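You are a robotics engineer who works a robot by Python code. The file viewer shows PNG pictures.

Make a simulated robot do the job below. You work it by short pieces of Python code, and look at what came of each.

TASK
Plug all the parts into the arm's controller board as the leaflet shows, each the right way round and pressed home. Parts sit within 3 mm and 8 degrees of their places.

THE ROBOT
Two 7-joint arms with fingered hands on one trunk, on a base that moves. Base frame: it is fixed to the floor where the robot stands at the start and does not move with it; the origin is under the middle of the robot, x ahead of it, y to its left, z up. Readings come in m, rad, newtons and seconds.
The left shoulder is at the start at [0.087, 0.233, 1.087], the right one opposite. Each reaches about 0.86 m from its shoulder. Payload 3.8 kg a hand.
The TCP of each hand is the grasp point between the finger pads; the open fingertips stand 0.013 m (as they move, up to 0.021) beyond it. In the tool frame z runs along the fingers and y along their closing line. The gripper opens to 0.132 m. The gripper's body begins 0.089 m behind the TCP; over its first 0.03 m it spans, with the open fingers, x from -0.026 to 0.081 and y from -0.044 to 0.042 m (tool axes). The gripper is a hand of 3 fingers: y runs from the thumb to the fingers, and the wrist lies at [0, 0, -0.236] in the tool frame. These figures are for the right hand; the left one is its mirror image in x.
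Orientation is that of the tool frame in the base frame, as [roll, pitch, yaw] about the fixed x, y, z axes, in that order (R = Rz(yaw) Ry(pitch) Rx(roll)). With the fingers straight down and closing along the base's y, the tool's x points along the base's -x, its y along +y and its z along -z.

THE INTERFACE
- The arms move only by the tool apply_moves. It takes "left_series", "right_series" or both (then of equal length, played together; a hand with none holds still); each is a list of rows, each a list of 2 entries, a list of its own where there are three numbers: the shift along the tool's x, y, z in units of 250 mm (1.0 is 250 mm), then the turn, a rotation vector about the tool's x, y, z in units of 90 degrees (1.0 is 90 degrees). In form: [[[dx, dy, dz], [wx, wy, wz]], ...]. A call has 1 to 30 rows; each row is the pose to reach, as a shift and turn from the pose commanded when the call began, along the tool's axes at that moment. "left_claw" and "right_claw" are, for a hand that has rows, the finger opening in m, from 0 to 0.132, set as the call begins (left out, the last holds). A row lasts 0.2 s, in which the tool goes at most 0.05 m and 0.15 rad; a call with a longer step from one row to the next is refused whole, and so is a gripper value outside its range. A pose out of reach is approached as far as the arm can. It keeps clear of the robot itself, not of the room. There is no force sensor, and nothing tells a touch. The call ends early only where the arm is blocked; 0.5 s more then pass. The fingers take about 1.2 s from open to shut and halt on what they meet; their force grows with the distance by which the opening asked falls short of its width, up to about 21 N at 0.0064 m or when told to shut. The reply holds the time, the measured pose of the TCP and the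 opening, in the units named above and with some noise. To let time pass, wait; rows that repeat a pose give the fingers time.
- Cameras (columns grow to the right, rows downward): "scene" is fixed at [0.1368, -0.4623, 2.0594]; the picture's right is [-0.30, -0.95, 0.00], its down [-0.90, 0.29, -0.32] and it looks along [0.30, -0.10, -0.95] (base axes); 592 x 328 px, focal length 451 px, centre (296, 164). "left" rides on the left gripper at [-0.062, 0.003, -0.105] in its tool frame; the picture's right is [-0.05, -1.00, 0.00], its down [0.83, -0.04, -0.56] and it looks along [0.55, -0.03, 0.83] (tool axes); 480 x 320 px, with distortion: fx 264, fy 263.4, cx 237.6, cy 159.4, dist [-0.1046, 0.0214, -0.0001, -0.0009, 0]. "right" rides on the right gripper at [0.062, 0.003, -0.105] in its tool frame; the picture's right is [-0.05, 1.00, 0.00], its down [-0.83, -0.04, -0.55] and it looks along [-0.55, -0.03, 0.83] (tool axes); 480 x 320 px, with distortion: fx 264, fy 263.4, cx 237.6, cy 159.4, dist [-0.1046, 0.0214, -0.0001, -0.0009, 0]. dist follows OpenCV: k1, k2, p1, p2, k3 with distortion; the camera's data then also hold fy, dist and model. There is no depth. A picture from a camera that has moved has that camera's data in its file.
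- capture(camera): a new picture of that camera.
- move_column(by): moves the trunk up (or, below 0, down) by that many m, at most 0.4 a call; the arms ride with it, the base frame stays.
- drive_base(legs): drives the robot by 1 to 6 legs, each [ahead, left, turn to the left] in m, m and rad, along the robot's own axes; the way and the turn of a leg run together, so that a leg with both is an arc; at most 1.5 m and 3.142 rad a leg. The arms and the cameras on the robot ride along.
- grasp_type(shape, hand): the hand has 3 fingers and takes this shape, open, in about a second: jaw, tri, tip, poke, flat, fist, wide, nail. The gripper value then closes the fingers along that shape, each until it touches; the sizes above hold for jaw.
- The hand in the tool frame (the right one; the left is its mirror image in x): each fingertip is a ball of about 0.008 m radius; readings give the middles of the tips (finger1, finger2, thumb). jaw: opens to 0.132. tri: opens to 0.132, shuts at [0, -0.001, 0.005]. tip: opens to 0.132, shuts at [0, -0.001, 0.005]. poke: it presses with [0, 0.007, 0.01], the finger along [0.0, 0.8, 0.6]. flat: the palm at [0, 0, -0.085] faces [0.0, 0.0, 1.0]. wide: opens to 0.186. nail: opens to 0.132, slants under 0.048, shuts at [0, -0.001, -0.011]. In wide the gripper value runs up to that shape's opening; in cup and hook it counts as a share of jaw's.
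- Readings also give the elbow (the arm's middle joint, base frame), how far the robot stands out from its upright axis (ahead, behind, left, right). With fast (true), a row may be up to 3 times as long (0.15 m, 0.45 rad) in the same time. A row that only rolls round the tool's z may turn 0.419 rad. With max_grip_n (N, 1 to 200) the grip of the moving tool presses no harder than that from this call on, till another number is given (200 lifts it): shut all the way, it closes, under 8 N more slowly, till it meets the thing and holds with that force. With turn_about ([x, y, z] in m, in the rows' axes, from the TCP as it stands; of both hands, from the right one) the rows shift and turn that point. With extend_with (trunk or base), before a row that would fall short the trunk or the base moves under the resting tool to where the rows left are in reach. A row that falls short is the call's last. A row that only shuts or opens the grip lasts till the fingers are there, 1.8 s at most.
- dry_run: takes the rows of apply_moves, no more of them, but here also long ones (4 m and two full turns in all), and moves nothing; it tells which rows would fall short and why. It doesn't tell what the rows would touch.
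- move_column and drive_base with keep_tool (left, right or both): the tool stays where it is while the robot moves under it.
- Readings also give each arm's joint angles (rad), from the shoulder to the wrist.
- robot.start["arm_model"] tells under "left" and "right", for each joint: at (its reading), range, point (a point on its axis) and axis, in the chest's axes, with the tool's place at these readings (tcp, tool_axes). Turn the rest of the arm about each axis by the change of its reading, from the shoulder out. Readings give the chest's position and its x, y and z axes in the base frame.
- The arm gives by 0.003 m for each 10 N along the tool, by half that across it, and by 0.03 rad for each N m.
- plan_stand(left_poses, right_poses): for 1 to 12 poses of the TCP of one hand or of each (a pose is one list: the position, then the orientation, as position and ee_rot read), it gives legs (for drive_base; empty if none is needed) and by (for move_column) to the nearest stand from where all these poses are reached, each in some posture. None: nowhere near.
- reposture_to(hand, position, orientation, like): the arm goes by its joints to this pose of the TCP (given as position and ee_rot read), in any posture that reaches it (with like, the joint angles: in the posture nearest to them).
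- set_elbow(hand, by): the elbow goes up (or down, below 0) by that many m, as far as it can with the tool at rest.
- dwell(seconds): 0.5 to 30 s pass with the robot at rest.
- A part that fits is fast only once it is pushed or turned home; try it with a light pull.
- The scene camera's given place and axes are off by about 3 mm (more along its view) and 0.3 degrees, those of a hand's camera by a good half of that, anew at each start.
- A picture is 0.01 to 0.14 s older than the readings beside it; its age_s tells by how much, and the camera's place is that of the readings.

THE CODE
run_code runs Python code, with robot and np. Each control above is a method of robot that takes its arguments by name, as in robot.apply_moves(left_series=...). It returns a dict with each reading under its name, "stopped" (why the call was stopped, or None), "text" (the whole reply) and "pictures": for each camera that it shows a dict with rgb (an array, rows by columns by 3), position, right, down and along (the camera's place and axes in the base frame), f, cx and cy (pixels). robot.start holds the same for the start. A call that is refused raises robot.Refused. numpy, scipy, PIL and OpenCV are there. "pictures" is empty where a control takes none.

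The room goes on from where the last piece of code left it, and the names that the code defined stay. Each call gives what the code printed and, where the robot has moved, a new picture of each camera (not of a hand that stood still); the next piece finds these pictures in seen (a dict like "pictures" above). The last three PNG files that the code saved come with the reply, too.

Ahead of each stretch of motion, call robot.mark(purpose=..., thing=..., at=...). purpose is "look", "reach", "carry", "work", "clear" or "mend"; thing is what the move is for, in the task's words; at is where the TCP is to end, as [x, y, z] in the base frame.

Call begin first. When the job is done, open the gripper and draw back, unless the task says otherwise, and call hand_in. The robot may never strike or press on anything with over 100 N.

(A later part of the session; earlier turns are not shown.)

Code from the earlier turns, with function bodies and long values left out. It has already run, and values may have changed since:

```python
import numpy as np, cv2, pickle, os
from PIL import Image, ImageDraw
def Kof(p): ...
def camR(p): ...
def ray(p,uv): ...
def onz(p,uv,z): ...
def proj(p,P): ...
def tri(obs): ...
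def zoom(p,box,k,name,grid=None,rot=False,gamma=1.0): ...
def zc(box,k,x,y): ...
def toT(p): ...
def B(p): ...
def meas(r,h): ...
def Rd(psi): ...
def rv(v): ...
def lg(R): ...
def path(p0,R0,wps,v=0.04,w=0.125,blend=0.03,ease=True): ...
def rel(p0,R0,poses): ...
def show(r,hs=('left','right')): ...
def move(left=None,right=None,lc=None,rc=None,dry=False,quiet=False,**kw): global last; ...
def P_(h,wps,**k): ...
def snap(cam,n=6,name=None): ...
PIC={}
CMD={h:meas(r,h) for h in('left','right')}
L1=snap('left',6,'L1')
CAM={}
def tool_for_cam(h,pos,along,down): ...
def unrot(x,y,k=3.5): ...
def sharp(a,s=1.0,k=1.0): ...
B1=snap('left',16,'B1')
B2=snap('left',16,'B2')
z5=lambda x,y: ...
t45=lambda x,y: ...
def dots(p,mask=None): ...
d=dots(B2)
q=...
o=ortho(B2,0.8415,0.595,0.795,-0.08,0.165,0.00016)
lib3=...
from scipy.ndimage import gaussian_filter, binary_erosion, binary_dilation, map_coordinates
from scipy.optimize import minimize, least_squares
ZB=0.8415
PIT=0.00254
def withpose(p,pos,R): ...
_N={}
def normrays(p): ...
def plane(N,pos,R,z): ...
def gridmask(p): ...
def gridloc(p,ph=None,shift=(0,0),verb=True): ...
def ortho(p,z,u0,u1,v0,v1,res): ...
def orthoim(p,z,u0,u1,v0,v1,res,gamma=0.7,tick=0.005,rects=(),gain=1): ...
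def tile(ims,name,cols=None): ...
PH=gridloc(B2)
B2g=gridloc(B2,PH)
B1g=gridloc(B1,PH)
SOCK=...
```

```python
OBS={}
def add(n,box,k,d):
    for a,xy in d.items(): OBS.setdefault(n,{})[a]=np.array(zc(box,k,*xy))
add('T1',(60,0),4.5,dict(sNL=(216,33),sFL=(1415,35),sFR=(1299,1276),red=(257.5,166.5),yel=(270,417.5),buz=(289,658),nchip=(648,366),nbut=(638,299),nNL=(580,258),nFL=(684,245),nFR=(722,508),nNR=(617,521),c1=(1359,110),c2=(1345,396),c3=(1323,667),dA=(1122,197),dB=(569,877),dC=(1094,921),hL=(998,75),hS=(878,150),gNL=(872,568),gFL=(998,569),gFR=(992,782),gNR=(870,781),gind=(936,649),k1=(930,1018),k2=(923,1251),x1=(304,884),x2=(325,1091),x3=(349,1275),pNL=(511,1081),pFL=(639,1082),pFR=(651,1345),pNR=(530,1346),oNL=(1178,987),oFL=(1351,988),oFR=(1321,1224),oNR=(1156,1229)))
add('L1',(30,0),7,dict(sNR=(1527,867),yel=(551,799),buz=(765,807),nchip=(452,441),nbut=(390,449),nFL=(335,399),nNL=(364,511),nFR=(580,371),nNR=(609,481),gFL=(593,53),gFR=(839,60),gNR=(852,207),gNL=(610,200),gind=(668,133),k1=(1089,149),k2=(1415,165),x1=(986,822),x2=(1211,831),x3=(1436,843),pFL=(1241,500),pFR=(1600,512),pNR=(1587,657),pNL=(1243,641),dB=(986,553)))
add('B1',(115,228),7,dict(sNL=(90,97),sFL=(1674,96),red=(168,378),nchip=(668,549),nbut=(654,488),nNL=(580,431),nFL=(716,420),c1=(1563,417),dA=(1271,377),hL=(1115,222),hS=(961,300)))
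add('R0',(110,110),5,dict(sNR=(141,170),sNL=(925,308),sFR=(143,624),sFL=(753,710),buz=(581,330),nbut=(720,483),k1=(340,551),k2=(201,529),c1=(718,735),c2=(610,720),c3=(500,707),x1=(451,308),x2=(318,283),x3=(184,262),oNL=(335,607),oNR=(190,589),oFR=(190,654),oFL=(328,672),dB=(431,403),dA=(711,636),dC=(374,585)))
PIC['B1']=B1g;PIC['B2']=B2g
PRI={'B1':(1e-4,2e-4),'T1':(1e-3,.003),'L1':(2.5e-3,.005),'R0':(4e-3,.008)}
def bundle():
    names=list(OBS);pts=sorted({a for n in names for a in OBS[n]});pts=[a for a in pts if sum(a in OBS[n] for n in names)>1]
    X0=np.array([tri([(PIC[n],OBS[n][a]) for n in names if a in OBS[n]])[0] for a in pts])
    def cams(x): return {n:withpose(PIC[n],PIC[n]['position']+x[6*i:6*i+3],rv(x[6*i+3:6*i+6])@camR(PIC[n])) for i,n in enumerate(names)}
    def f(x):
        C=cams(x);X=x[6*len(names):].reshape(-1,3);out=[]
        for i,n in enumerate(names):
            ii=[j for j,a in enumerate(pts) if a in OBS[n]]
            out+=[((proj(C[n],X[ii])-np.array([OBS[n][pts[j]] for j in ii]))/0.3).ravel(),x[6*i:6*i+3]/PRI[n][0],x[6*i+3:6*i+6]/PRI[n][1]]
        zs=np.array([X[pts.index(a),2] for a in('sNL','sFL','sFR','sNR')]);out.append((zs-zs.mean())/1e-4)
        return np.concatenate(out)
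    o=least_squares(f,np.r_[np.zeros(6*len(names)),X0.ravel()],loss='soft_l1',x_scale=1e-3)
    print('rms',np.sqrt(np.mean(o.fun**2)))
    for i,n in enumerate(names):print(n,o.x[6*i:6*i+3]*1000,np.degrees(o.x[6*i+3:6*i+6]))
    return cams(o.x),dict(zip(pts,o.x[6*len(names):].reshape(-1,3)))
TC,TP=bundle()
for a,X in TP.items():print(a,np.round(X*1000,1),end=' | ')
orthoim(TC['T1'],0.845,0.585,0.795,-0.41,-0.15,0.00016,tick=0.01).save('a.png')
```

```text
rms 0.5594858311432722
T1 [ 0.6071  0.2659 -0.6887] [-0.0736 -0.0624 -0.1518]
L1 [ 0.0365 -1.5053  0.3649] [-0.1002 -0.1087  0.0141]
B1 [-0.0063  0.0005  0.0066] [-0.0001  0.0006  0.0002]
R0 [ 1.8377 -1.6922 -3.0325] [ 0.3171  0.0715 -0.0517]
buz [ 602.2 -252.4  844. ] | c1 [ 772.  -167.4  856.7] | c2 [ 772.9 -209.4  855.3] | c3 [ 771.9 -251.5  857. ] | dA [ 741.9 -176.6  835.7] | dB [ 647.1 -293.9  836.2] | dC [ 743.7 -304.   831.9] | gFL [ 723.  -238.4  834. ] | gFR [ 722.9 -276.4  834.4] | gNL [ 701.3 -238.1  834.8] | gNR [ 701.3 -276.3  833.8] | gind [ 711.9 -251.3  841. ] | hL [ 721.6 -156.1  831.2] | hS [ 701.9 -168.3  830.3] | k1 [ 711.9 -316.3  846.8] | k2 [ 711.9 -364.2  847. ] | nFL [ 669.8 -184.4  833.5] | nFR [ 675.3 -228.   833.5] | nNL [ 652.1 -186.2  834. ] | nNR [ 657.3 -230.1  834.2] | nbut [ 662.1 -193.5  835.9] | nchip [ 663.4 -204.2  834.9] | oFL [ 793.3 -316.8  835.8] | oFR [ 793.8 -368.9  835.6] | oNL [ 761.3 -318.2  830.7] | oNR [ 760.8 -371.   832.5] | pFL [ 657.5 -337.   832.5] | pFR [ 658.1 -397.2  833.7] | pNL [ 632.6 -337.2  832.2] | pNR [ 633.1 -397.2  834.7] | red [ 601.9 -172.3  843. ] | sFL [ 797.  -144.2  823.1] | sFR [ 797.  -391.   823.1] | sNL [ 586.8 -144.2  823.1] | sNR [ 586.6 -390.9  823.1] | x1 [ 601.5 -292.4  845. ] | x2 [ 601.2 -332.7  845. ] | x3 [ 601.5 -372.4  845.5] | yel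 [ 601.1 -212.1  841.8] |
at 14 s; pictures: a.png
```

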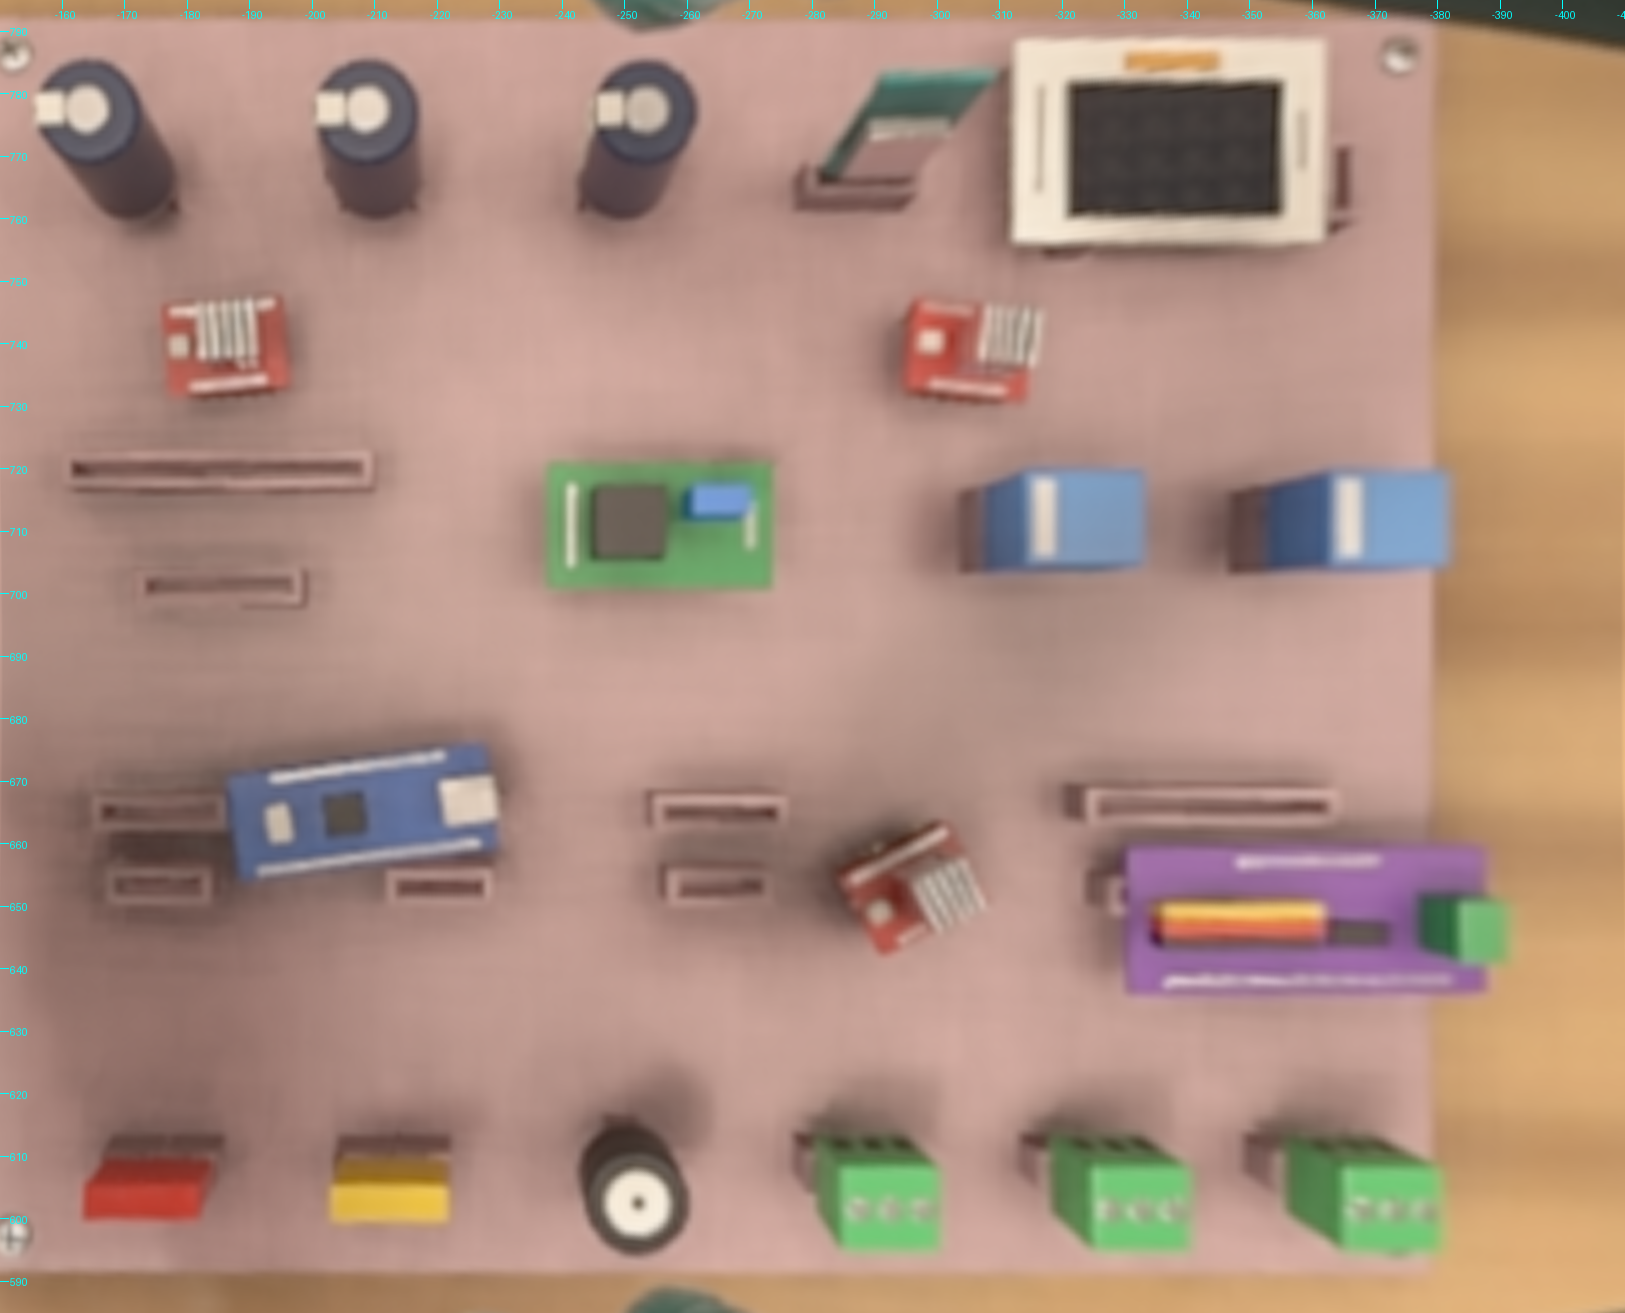

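```python
robot.mark(purpose='reach',thing='red fuse',at=B([0.602,-0.172,0.843]))
r=robot.grasp_type(shape='tri',hand='left');last=r
print(r['left_fingertips'],r['left_opening'],r['time_s'])
```

```text
[[-0.0118, 0.0742, 0.0047], [0.0127, 0.0728, 0.0055], [0.0001, -0.0748, 0.0043]] 0.1317 14.5
at 15 s; pictures: scene
```

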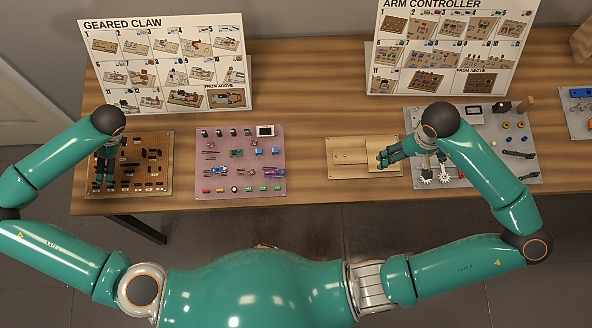

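```python
pl=P_('left',[(np.array([0.602,-0.150,0.90]),Rd(180)),(np.array([0.602,-0.172,0.872]),None,0.02)])
r=move(left=pl,lc=0.02)
print(r['left_fingertips'])
H=snap('left',10,'red_h')
zoom(H,(130,60,350,260),6,'a.png',grid=10,gamma=0.8)
```

```text
t 17.0 stopped None chest [0.1861, -0.3906, 1.0741]
left T [ 0.6029 -0.1704  0.8712] err mm [ 0.9  1.6 -0.8] rot err deg [ 0.23 -0.03 -0.15] open 0.02 q [2.149, 1.299, -1.543, 2.384, -1.412, 1.347, 1.518]
[[-0.0116, 0.0132, 0.0032], [0.012, 0.0132, 0.003], [0.0002, -0.0156, 0.0024]]
at 17 s; pictures: scene, left, a.png
```

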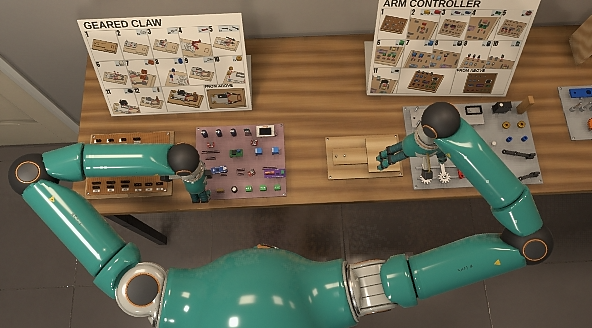

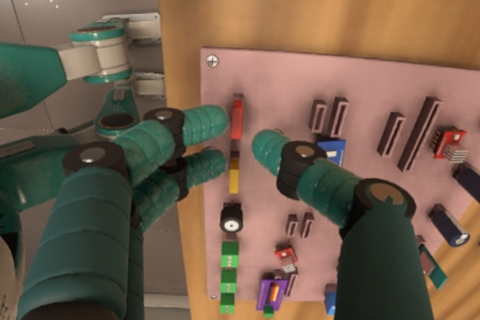

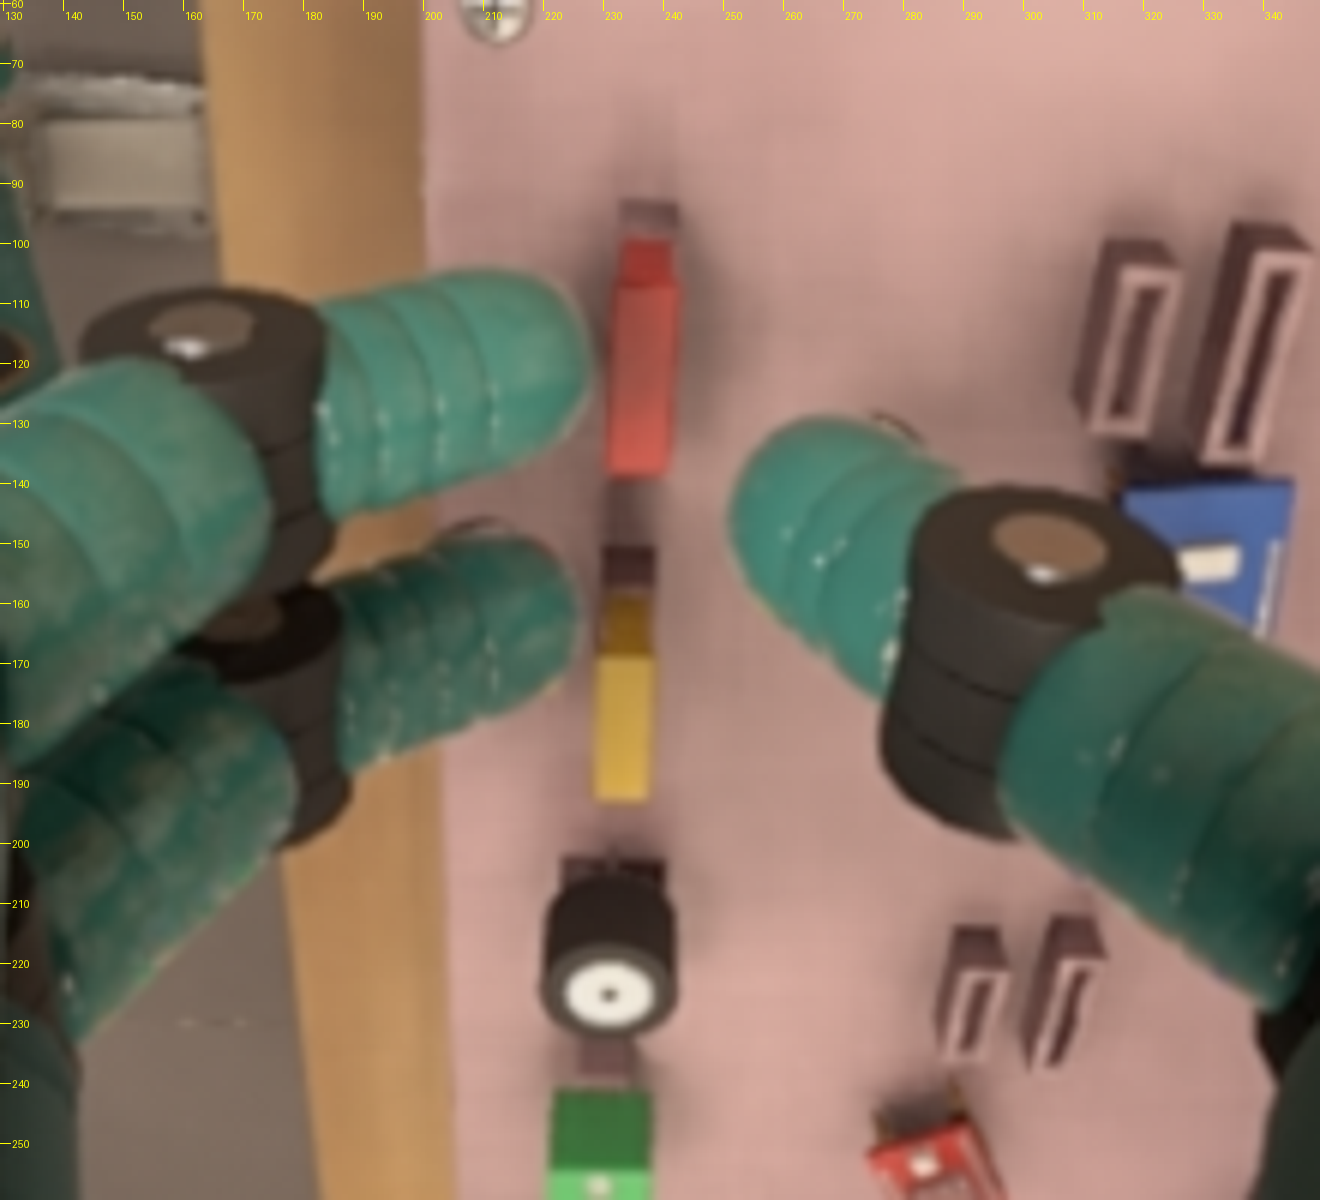

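```python
CAML=(np.array([-0.0618,0.0024,-0.1035]),CAM['left'][1])
def toolcam(p): return withpose(p,CAML[0],CAML[1])
def onx(p,uv,x):
    r=ray(p,uv)[0];o=p['position'];return o+r*(x-o[0])/r[0]
Ht=toolcam(H)
for k,uv,x in(('f1 dip',(163,114),-0.021),('f1 pip',(92,155),-0.023),('f2 dip',(167.5,162.5),0.003),('th dip',(304.5,150.5),-0.010),('th pip',(384,192),-0.013),('f1 end',(227.7,120),-0.012),('f2 end',(226,162),0.012),('th end',(251,146),0)):
    print(k,np.round(onx(Ht,uv,x)*1000,1))
im=zoom(H,(0,60,480,320),3.5,'a.png',grid=20,gamma=0.7);d=ImageDraw.Draw(im)
for t in last['left_fingertips']:
    c=proj(Ht,t);dep=(np.array(t)-CAML[0])@CAML[1][:,2];rr=264*0.008/dep*3.5;x,y=(c[0]+.5)*3.5,(c[1]-60+.5)*3.5
    d.ellipse([x-rr,y-rr,x+rr,y+rr],outline=(255,255,0))
im.save('a.png')
```

```text
f1 dip [-21.  28. -14.]
f1 pip [-23.   39.3 -46.1]
f2 dip [  3.   29.2 -10.8]
th dip [-10.  -26.1 -17.2]
th pip [-13.  -44.7 -44.4]
f1 end [-12.    4.3   2.5]
f2 end [12.   4.5  4.8]
th end [ 0.  -6.8  1.2]
at 17 s; pictures: a.png
```

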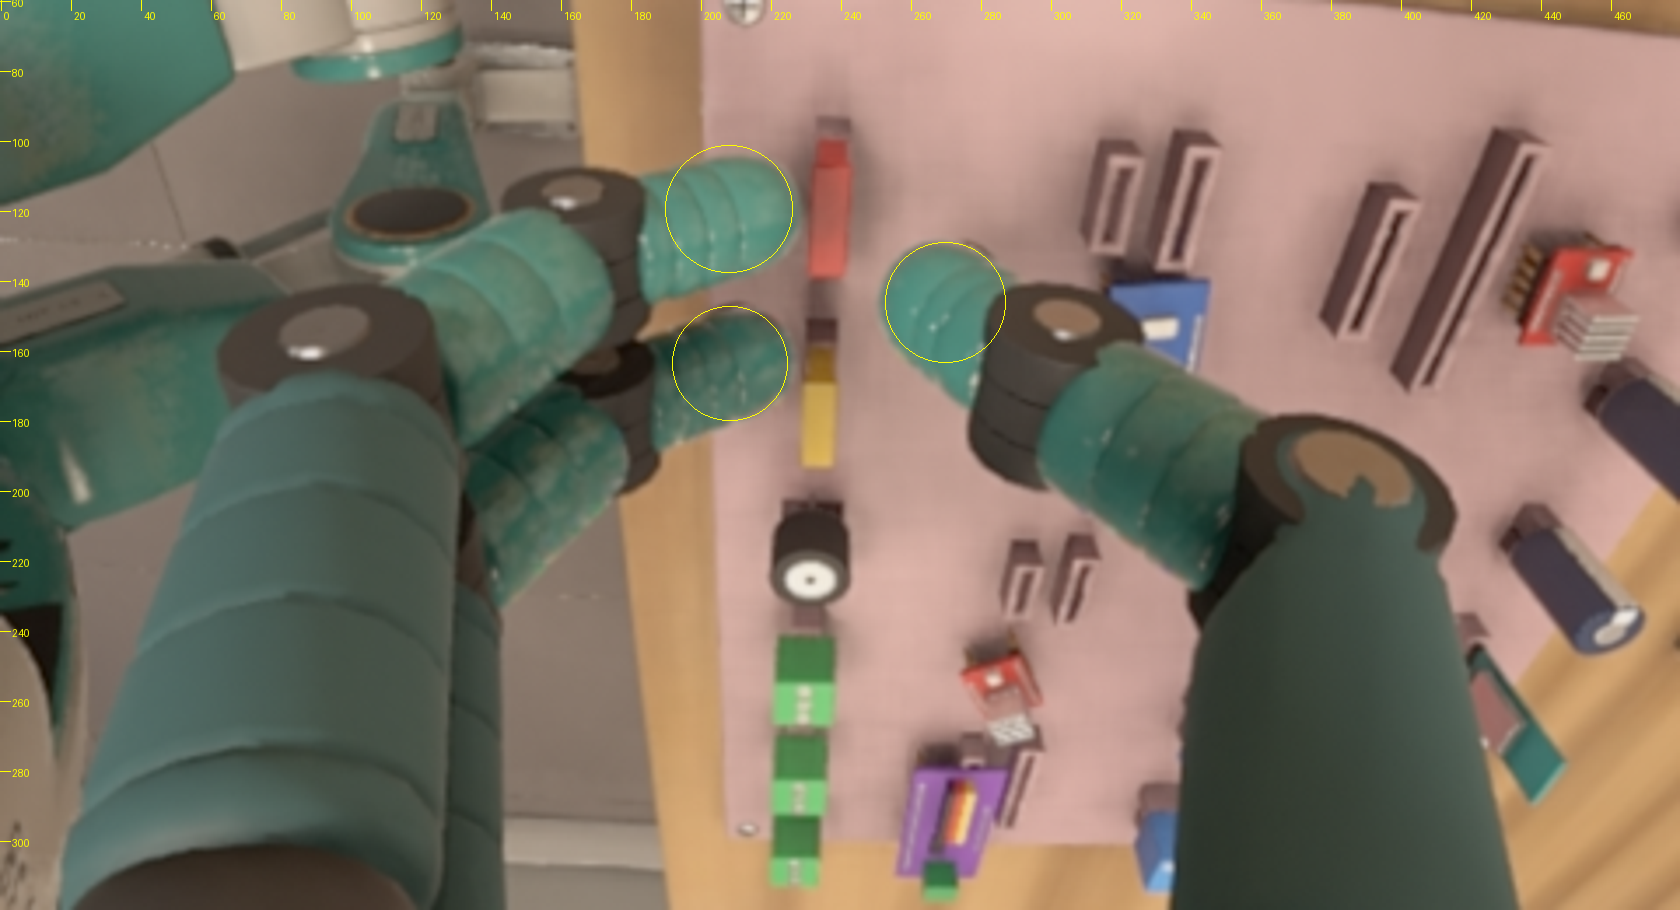

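```python
def cmdcam(p):
    t,R=p['cmd'];return withpose(p,t+R@CAML[0],R@CAML[1])
def bestcam(p):
    c=cmdcam(p);return withpose(p,0.6*c['position']+0.4*p['position'],rv(0.4*lg(camR(p)@camR(c).T))@camR(c))
PIC['red_h']=bestcam(H)
add('red_h',(130,60),6,dict(red=(643,383),yel=(624.5,731),buz=(609,995),nbut=(1209,563),nFL=(1294,482),dB=(924,1165)))
add('red_h',(0,60),3.5,dict(sNR=(748,829),dA=(1599,270),hL=(1535,148),hS=(1406,202),x1=(803,704),x2=(798,797),c3=(1610,634),pNL=(913,769),pFL=(1006,769),pNR=(897,876),pFR=(979,876)))
OBS['red_h']['sNL']=np.array([212.2,60.6]);PRI['red_h']=(8e-4,.002)
for n in('c3','dC','oNL','oFL','oFR','oNR','dB','dA'): OBS['R0'].pop(n,None)
TC,TP=bundle()
for a,X in TP.items():print(a,np.round(X*1000,1),end=' | ')
def boxe(c,size,R=np.eye(3)):
    """edges of a box given by the middle of its top face"""
    a,b,h=np.array(size)*[.5,.5,1];V=np.array([[sx*a,sy*b,z] for z in(0,-h) for sx,sy in((1,1),(1,-1),(-1,-1),(-1,1))])@R.T+c
    return [(V[i],V[(i+1)%4]) for i in range(4)]+[(V[4+i],V[4+(i+1)%4]) for i in range(4)]+[(V[i],V[i+4]) for i in range(4)]
def over(p,center,half,k,groups,gamma=0.7,name=None,grid=10,sh=0.0):
    c=proj(p,center) if len(center)==3 else center
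    if np.isscalar(half):half=(half,half)
    box=(int(c[0]-half[0]),int(c[1]-half[1]),int(c[0]-half[0])+2*half[0],int(c[1]-half[1])+2*half[1])
    im=zoom(sharp(p['rgb'],1,sh),box,k,'/tmp/z.png',grid=grid,gamma=gamma);d=ImageDraw.Draw(im)
    for col,segs in groups:
        for a,b in segs:
            uv=(proj(p,np.linspace(a,b,5))-box[:2]+.5)*k;d.line([tuple(x) for x in uv],fill=col)
    if name:im.save(name)
    print('box',box[:2],'k',k)
    return im
G=(0,255,0);C_=(0,255,255)
ims=[over(TC[n],TP['yel']+[0,0.02,-.005],(22,60) if n=='red_h' else (22,60),9,[(G,boxe(TP['yel'],(.006,.019,.012))[:4]+boxe(TP['red'],(.006,.019,.012)))]) for n in('red_h','T1','B1')]
tile(ims,'a.png')
```

```text
rms 0.6216314161852808
T1 [ 0.6009  0.1127 -0.6012] [ 0.0106 -0.0728 -0.076 ]
L1 [ 0.4501 -1.1895 -0.0553] [-0.0643 -0.059   0.1129]
B1 [-0.0088 -0.0056  0.0185] [-0.0008  0.0011  0.0005]
R0 [ 2.3435 -1.4803 -3.2427] [0.2428 0.0735 0.0423]
red_h [ 0.1082  0.5498 -1.7744] [-0.0334  0.0276 -0.08  ]
buz [ 602.1 -252.3  843.8] | c1 [ 771.9 -167.2  856.9] | c2 [ 773.  -209.1  855.2] | c3 [ 772.3 -251.4  856.5] | dA [ 741.8 -176.3  835.9] | dB [ 647.1 -293.7  836. ] | gFL [ 723.  -238.1  834.3] | gFR [ 722.9 -276.2  834.8] | gNL [ 701.4 -237.9  835.1] | gNR [ 701.4 -276.1  834.2] | gind [ 712.  -251.1  841.3] | hL [ 721.5 -156.   831.6] | hS [ 702.  -168.   830.9] | k1 [ 712.  -315.9  847. ] | k2 [ 712.1 -363.8  847.3] | nFL [ 669.6 -184.3  833.6] | nFR [ 675.3 -227.9  833.8] | nNL [ 652.1 -186.1  834.2] | nNR [ 657.4 -230.   834.5] | nbut [ 662.  -193.3  835.9] | nchip [ 663.4 -204.1  835. ] | pFL [ 657.7 -336.6  833.2] | pFR [ 658.7 -396.8  833.9] | pNL [ 632.8 -336.9  833.2] | pNR [ 633.4 -396.9  834.3] | red [ 601.9 -172.4  843.2] | sFL [ 796.9 -143.9  823.3] | sFR [ 797.1 -390.5  823.3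] | sNL [ 586.8 -144.2  823.2] | sNR [ 587.  -390.5  823.3] | x1 [ 601.7 -292.3  845.2] | x2 [ 601.6 -332.4  845.2] | x3 [ 601.9 -372.1  845.7] | yel [ 601.9 -212.3  843.6] | box (213, 89) k 9
box (98, 5) k 9
box (120, 236) k 9
at 17 s; pictures: z.png, a.png
```

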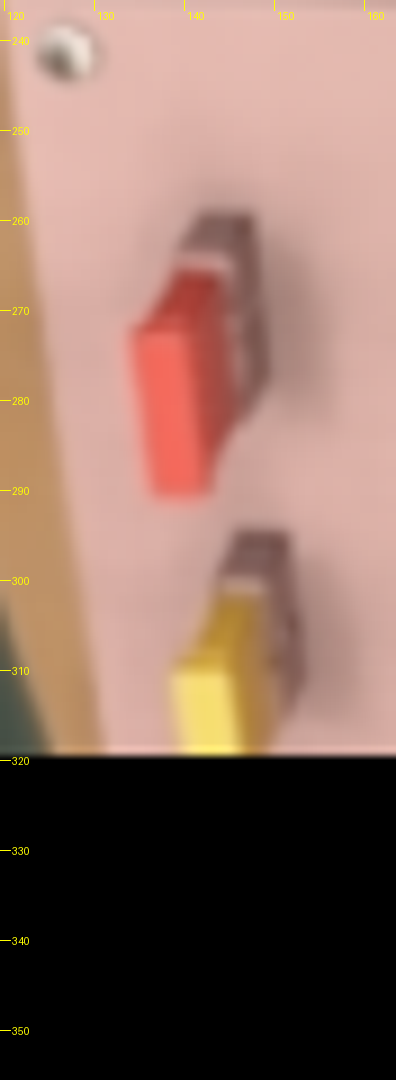

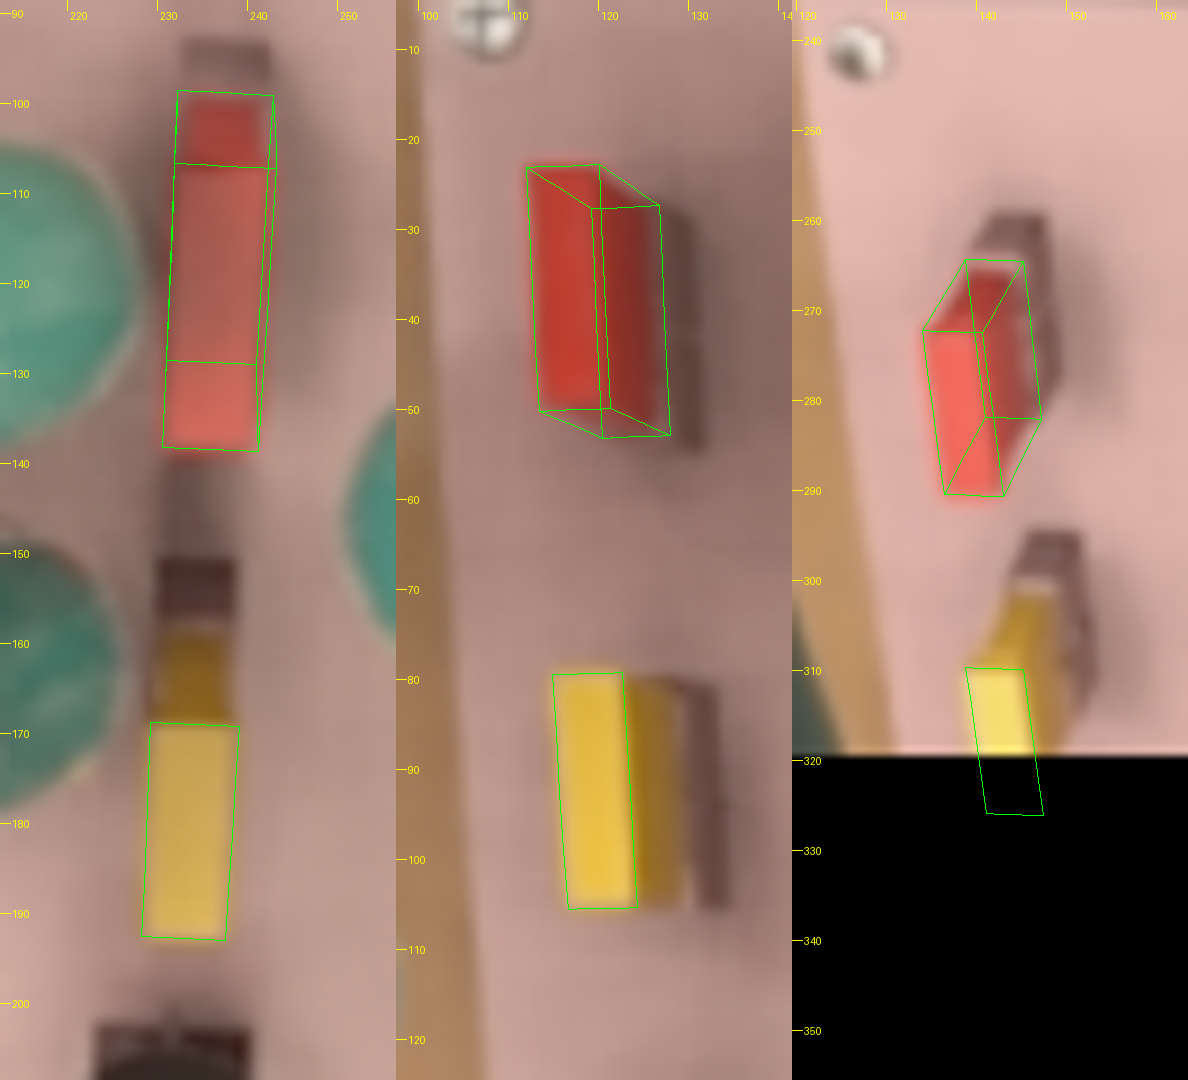

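```python
src=open('lib.py').read().replace("im.save(name); return im","(im.save(name) if name and not name.startswith('/tmp') else None); return im");open('lib.py','w').write(src);exec(src)
def grip(c,n=None,**k):
    if n is not None:k['max_grip_n']=n
    r=move(left=[CMD['left']],lc=c,**k);print('tips',r['left_fingertips']);return r
g=np.array([0.6009,-0.2128,0.8453])
robot.mark(purpose='reach',thing='yellow fuse',at=B(g))
r=move(left=P_('left',[(g+[0,0,0.024],None,0.025),(g,None,0.012)]))
p1=snap('left',8,'yel_o')
over(bestcam(p1),TP['yel'],(70,60),9,[(G,boxe(TP['yel'],(.006,.019,.012))[:4])],name='a.png')
```

```text
t 18.4 stopped None chest [0.186, -0.3907, 1.0744]
left T [ 0.6007 -0.213   0.8454] err mm [-0.2 -0.2  0.1] rot err deg [ 0.23 -0.03 -0.15] open 0.0198 q [2.126, 1.124, -1.574, 2.337, -1.489, 1.309, 1.648]
box (167, 83) k 9
at 18 s; pictures: scene, left, a.png
```

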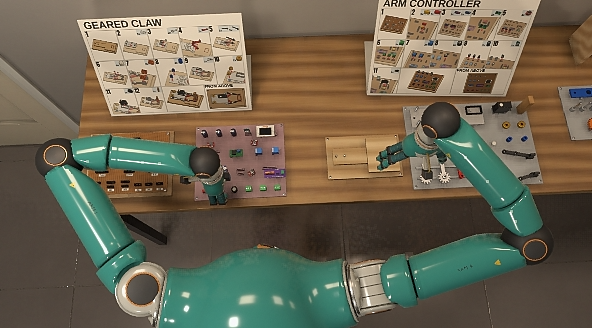

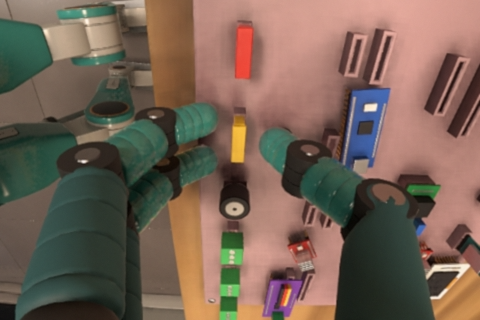

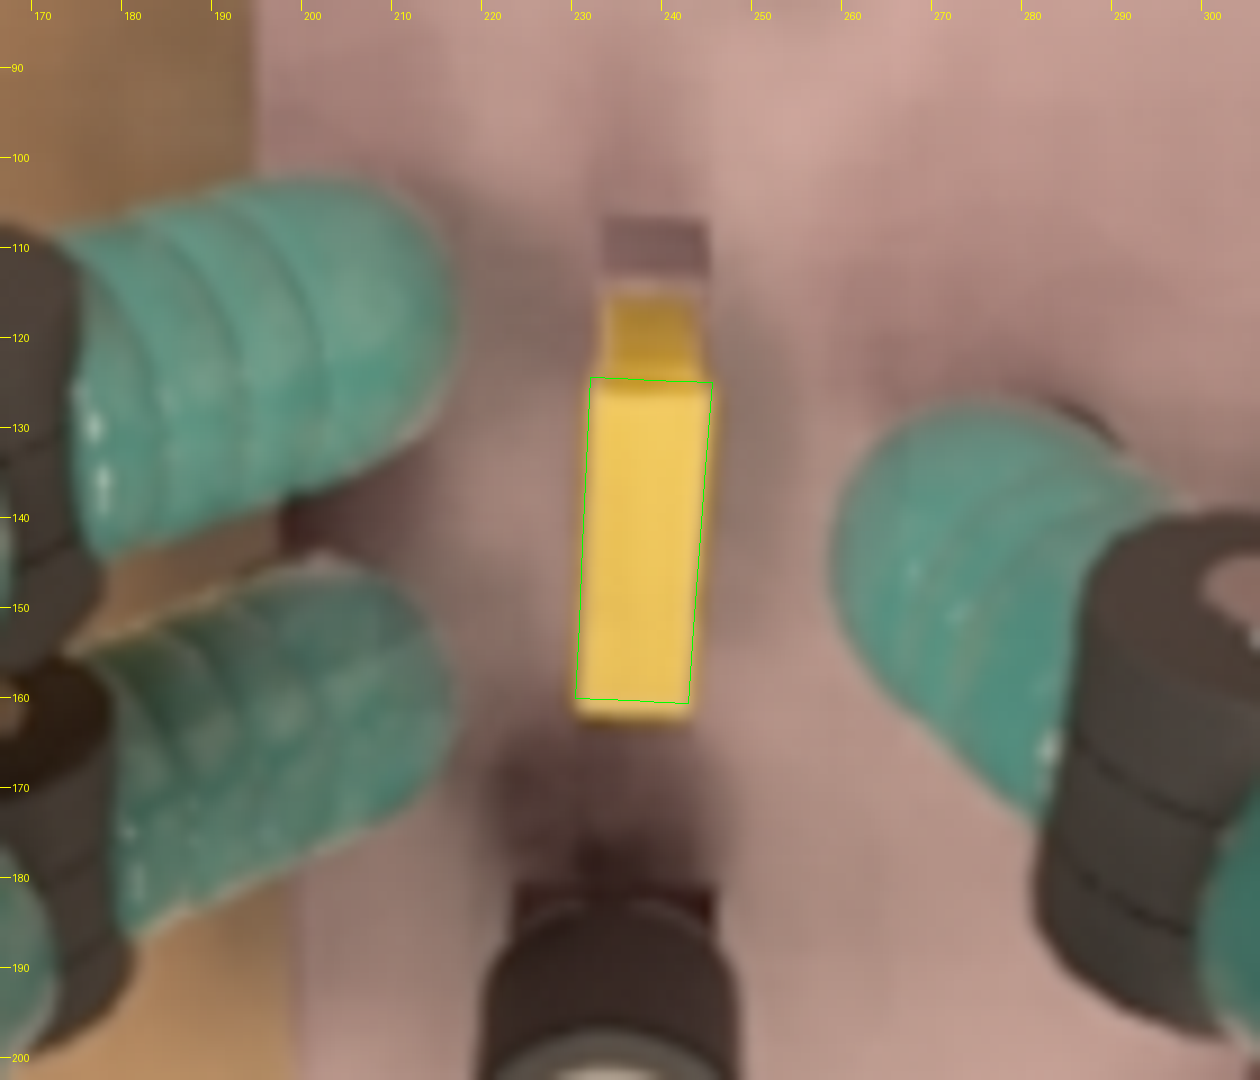

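```python
print(last['left_fingertips'])
r=grip(0.0,12)
p2=snap('left',8,'yel_g')
over(bestcam(p2),TP['yel'],(70,60),9,[(G,boxe(TP['yel'],(.006,.019,.012))[:4])],name='a.png')
```

```text
[[-0.0118, 0.0173, 0.0048], [0.0117, 0.0166, 0.0055], [-0.0001, -0.0187, 0.0038]]
t 19.7 stopped None chest [0.1859, -0.3906, 1.0744]
left T [ 0.6002 -0.2128  0.8454] err mm [-0.7 -0.   0.1] rot err deg [ 0.23 -0.03 -0.15] open 0.002 q [2.126, 1.124, -1.574, 2.339, -1.489, 1.309, 1.648]
tips [[-0.0126, 0.0069, 0.0054], [0.0116, 0.0069, 0.004], [0.0, -0.0092, 0.0036]]
box (168, 83) k 9
at 20 s; pictures: scene, left, a.png
```

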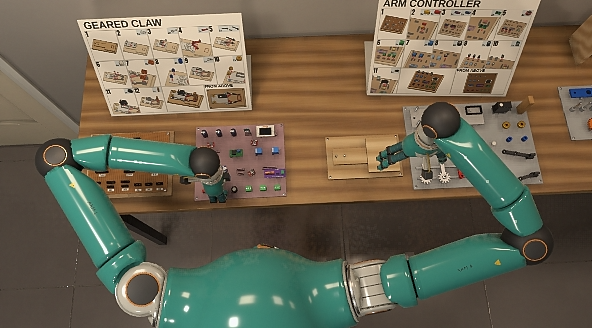

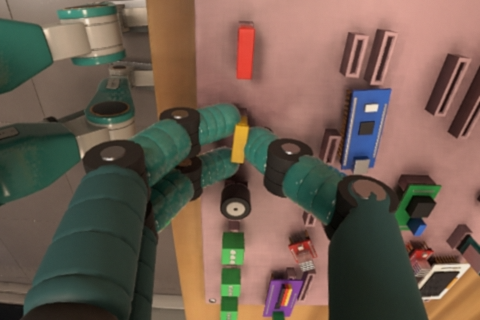

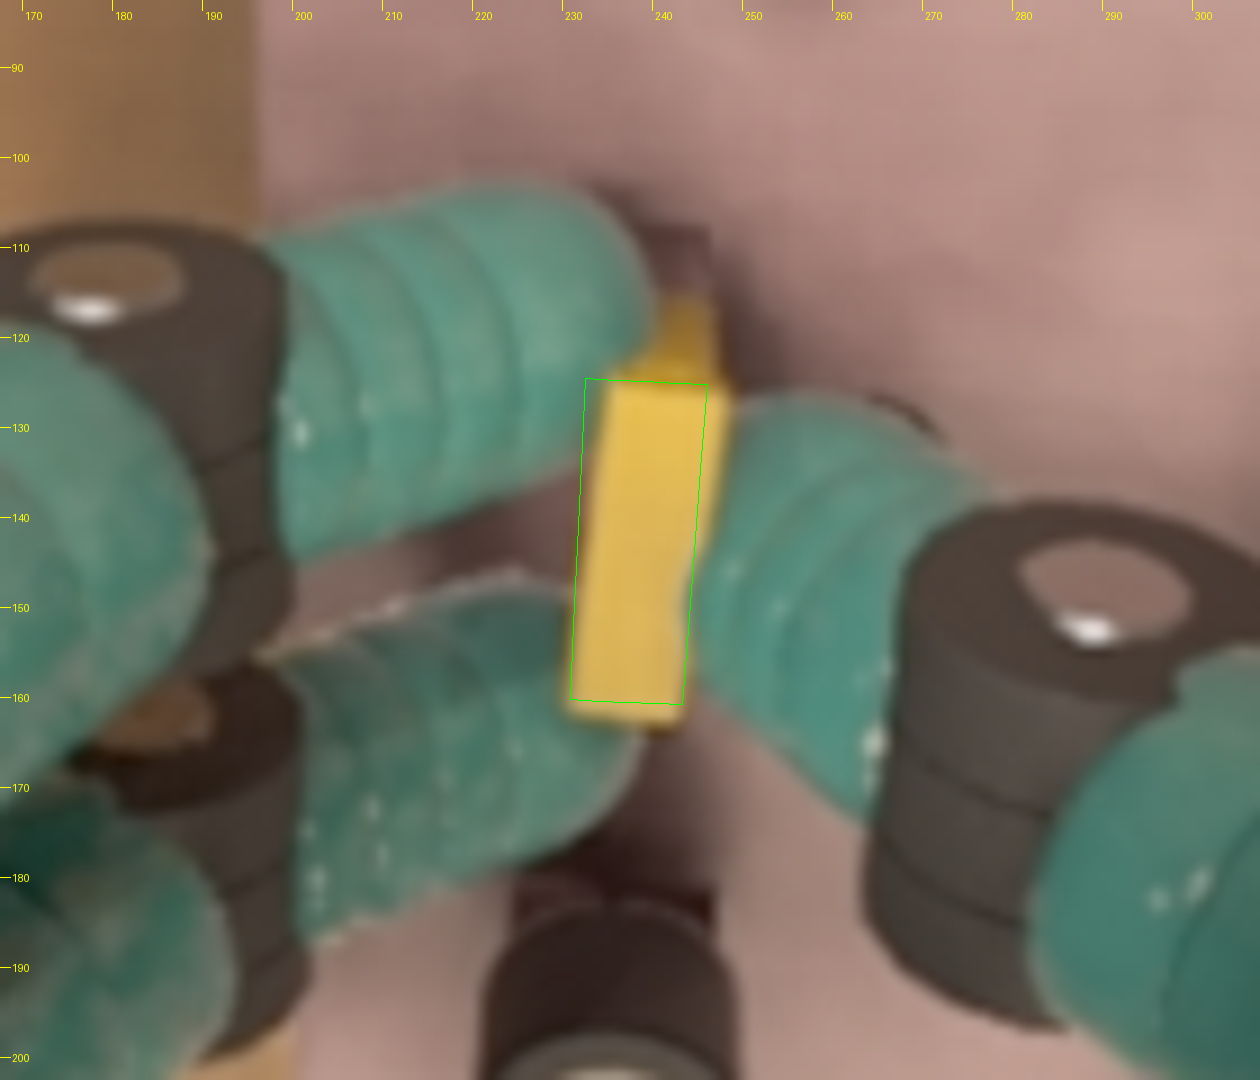

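```python
t=np.array([0.7049,-0.0199,0.877])
robot.mark(purpose='carry',thing='yellow fuse',at=B([0.7049,-0.0199,0.864]))
r=move(left=P_('left',[(g+[0,0,0.012],None,0.008),(g+[0,0,0.04],None,0.025),(t+[0,0,0.025],None),(t,None,0.012)]))
print(r['left_fingertips'])
p3=snap('left',12,'yel_b')
p3g=gridloc(bestcam(p3),PH)
def socke(n):
    z=0.8643 if n=='oled' else 0.850
    return [e for (u,v,a,b) in SOCK[n] for e in boxe(np.array([u/1e3,v/1e3,z]),(a/1e3,b/1e3,z-ZB))[:4]]
ALLS=[e for n in SOCK for e in socke(n)]
over(p3g,(238,135),(90,75),8,[(C_,ALLS)],name='a.png')
```

```text
t 22.6 stopped None chest [0.1861, -0.3907, 1.0737]
left T [ 0.7043 -0.0189  0.8776] err mm [-0.6  1.   0.6] rot err deg [ 0.23 -0.03 -0.15] open 0.0001 q [2.03, 1.588, -1.548, 2.004, -1.379, 1.4, 0.833]
[[-0.0117, 0.0051, 0.0055], [0.0119, 0.0021, 0.0027], [-0.0006, -0.0073, 0.0024]]
grid: n 22064 score 1.01 shift at board mm [ 0.33  0.65 -1.24] rot deg [ 0.02 -0.03 -0.11]
box (148, 60) k 8
at 23 s; pictures: scene, left, a.png
```

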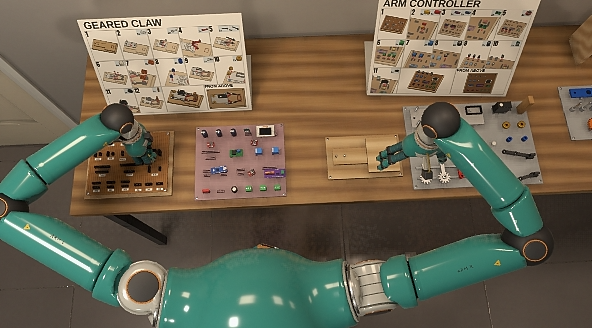

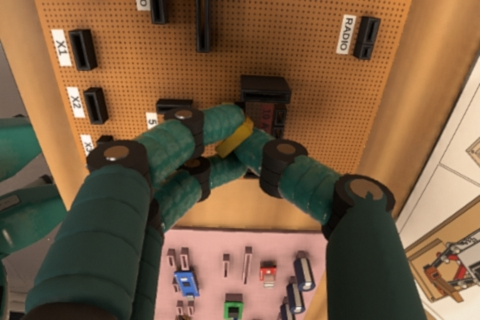

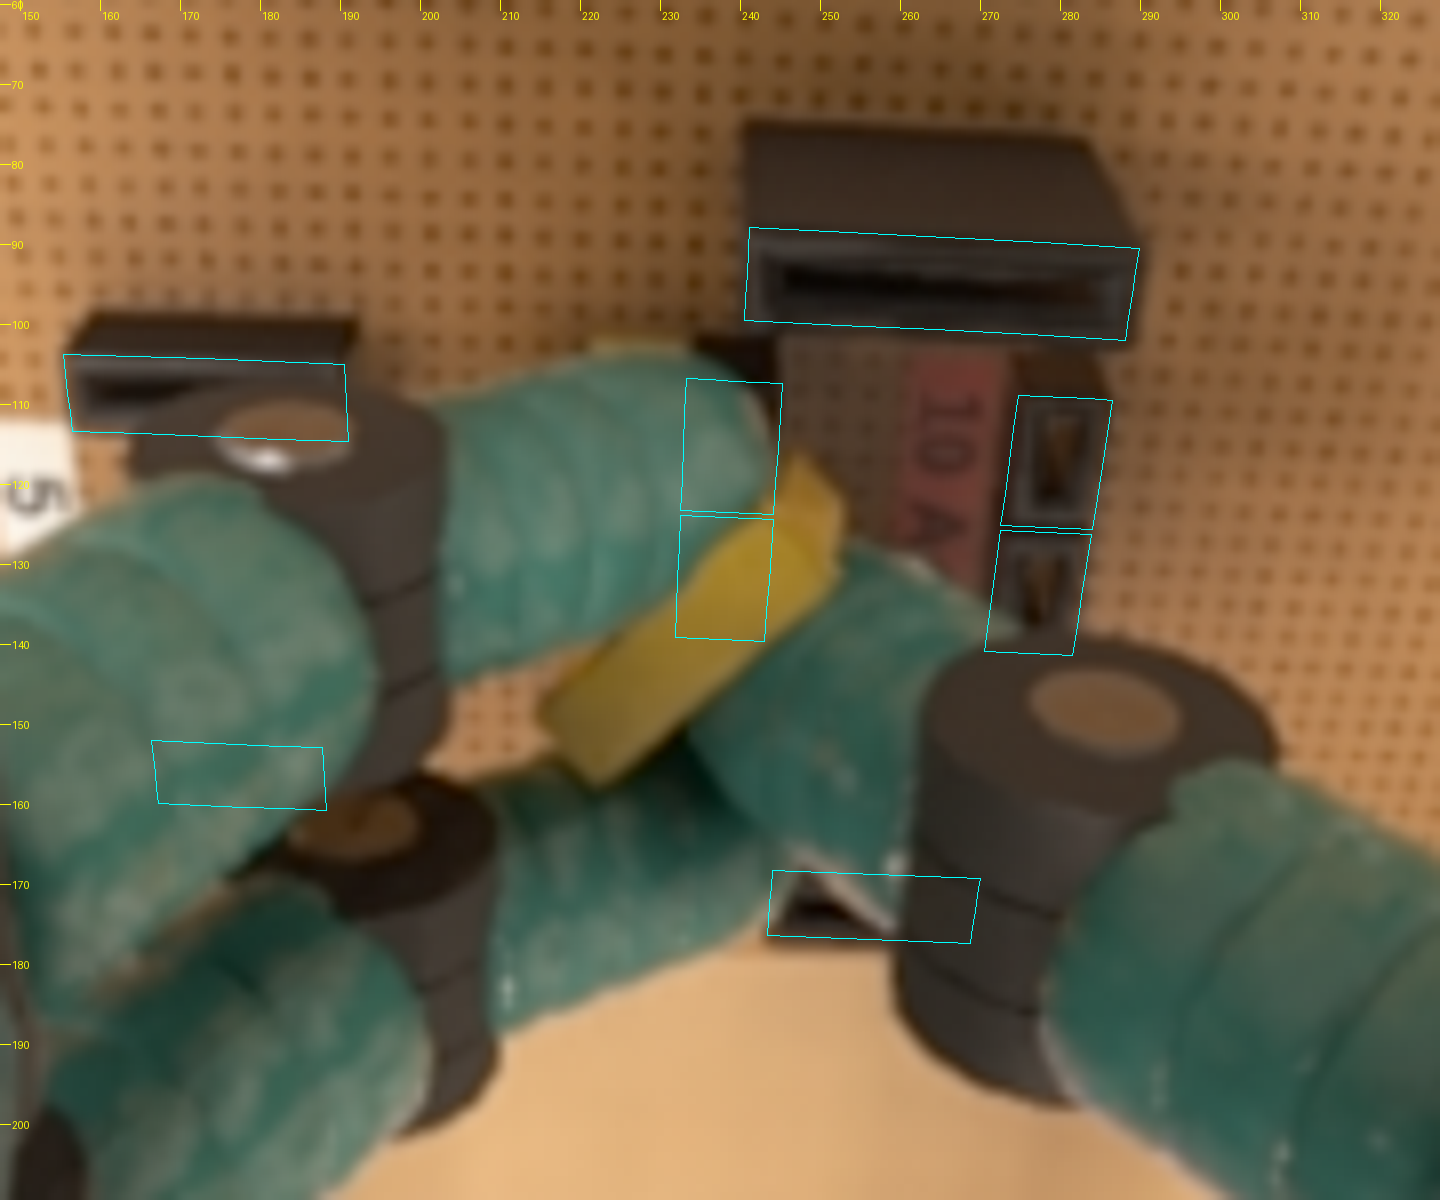

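```python
p3b=snap('left',30,'yel_b2')
print(np.abs(p3b['rgb']-p3['rgb'])[100:170,200:270].mean())
q=dict(p3b);q['rgb']=p3b['rgb']*1.7
over(q,(235,137),(35,35),18,[],name='a.png',gamma=0.8,grid=5,sh=0.5)
zoom(np.dstack([np.clip((p3b['rgb'][...,0]-p3b['rgb'][...,2])*2.2,0,255)]*3),(200,102,270,172),18,'b.png',grid=5)
```

```text
0.2337857
box (200, 102) k 18
at 23 s; pictures: a.png, b.png
```

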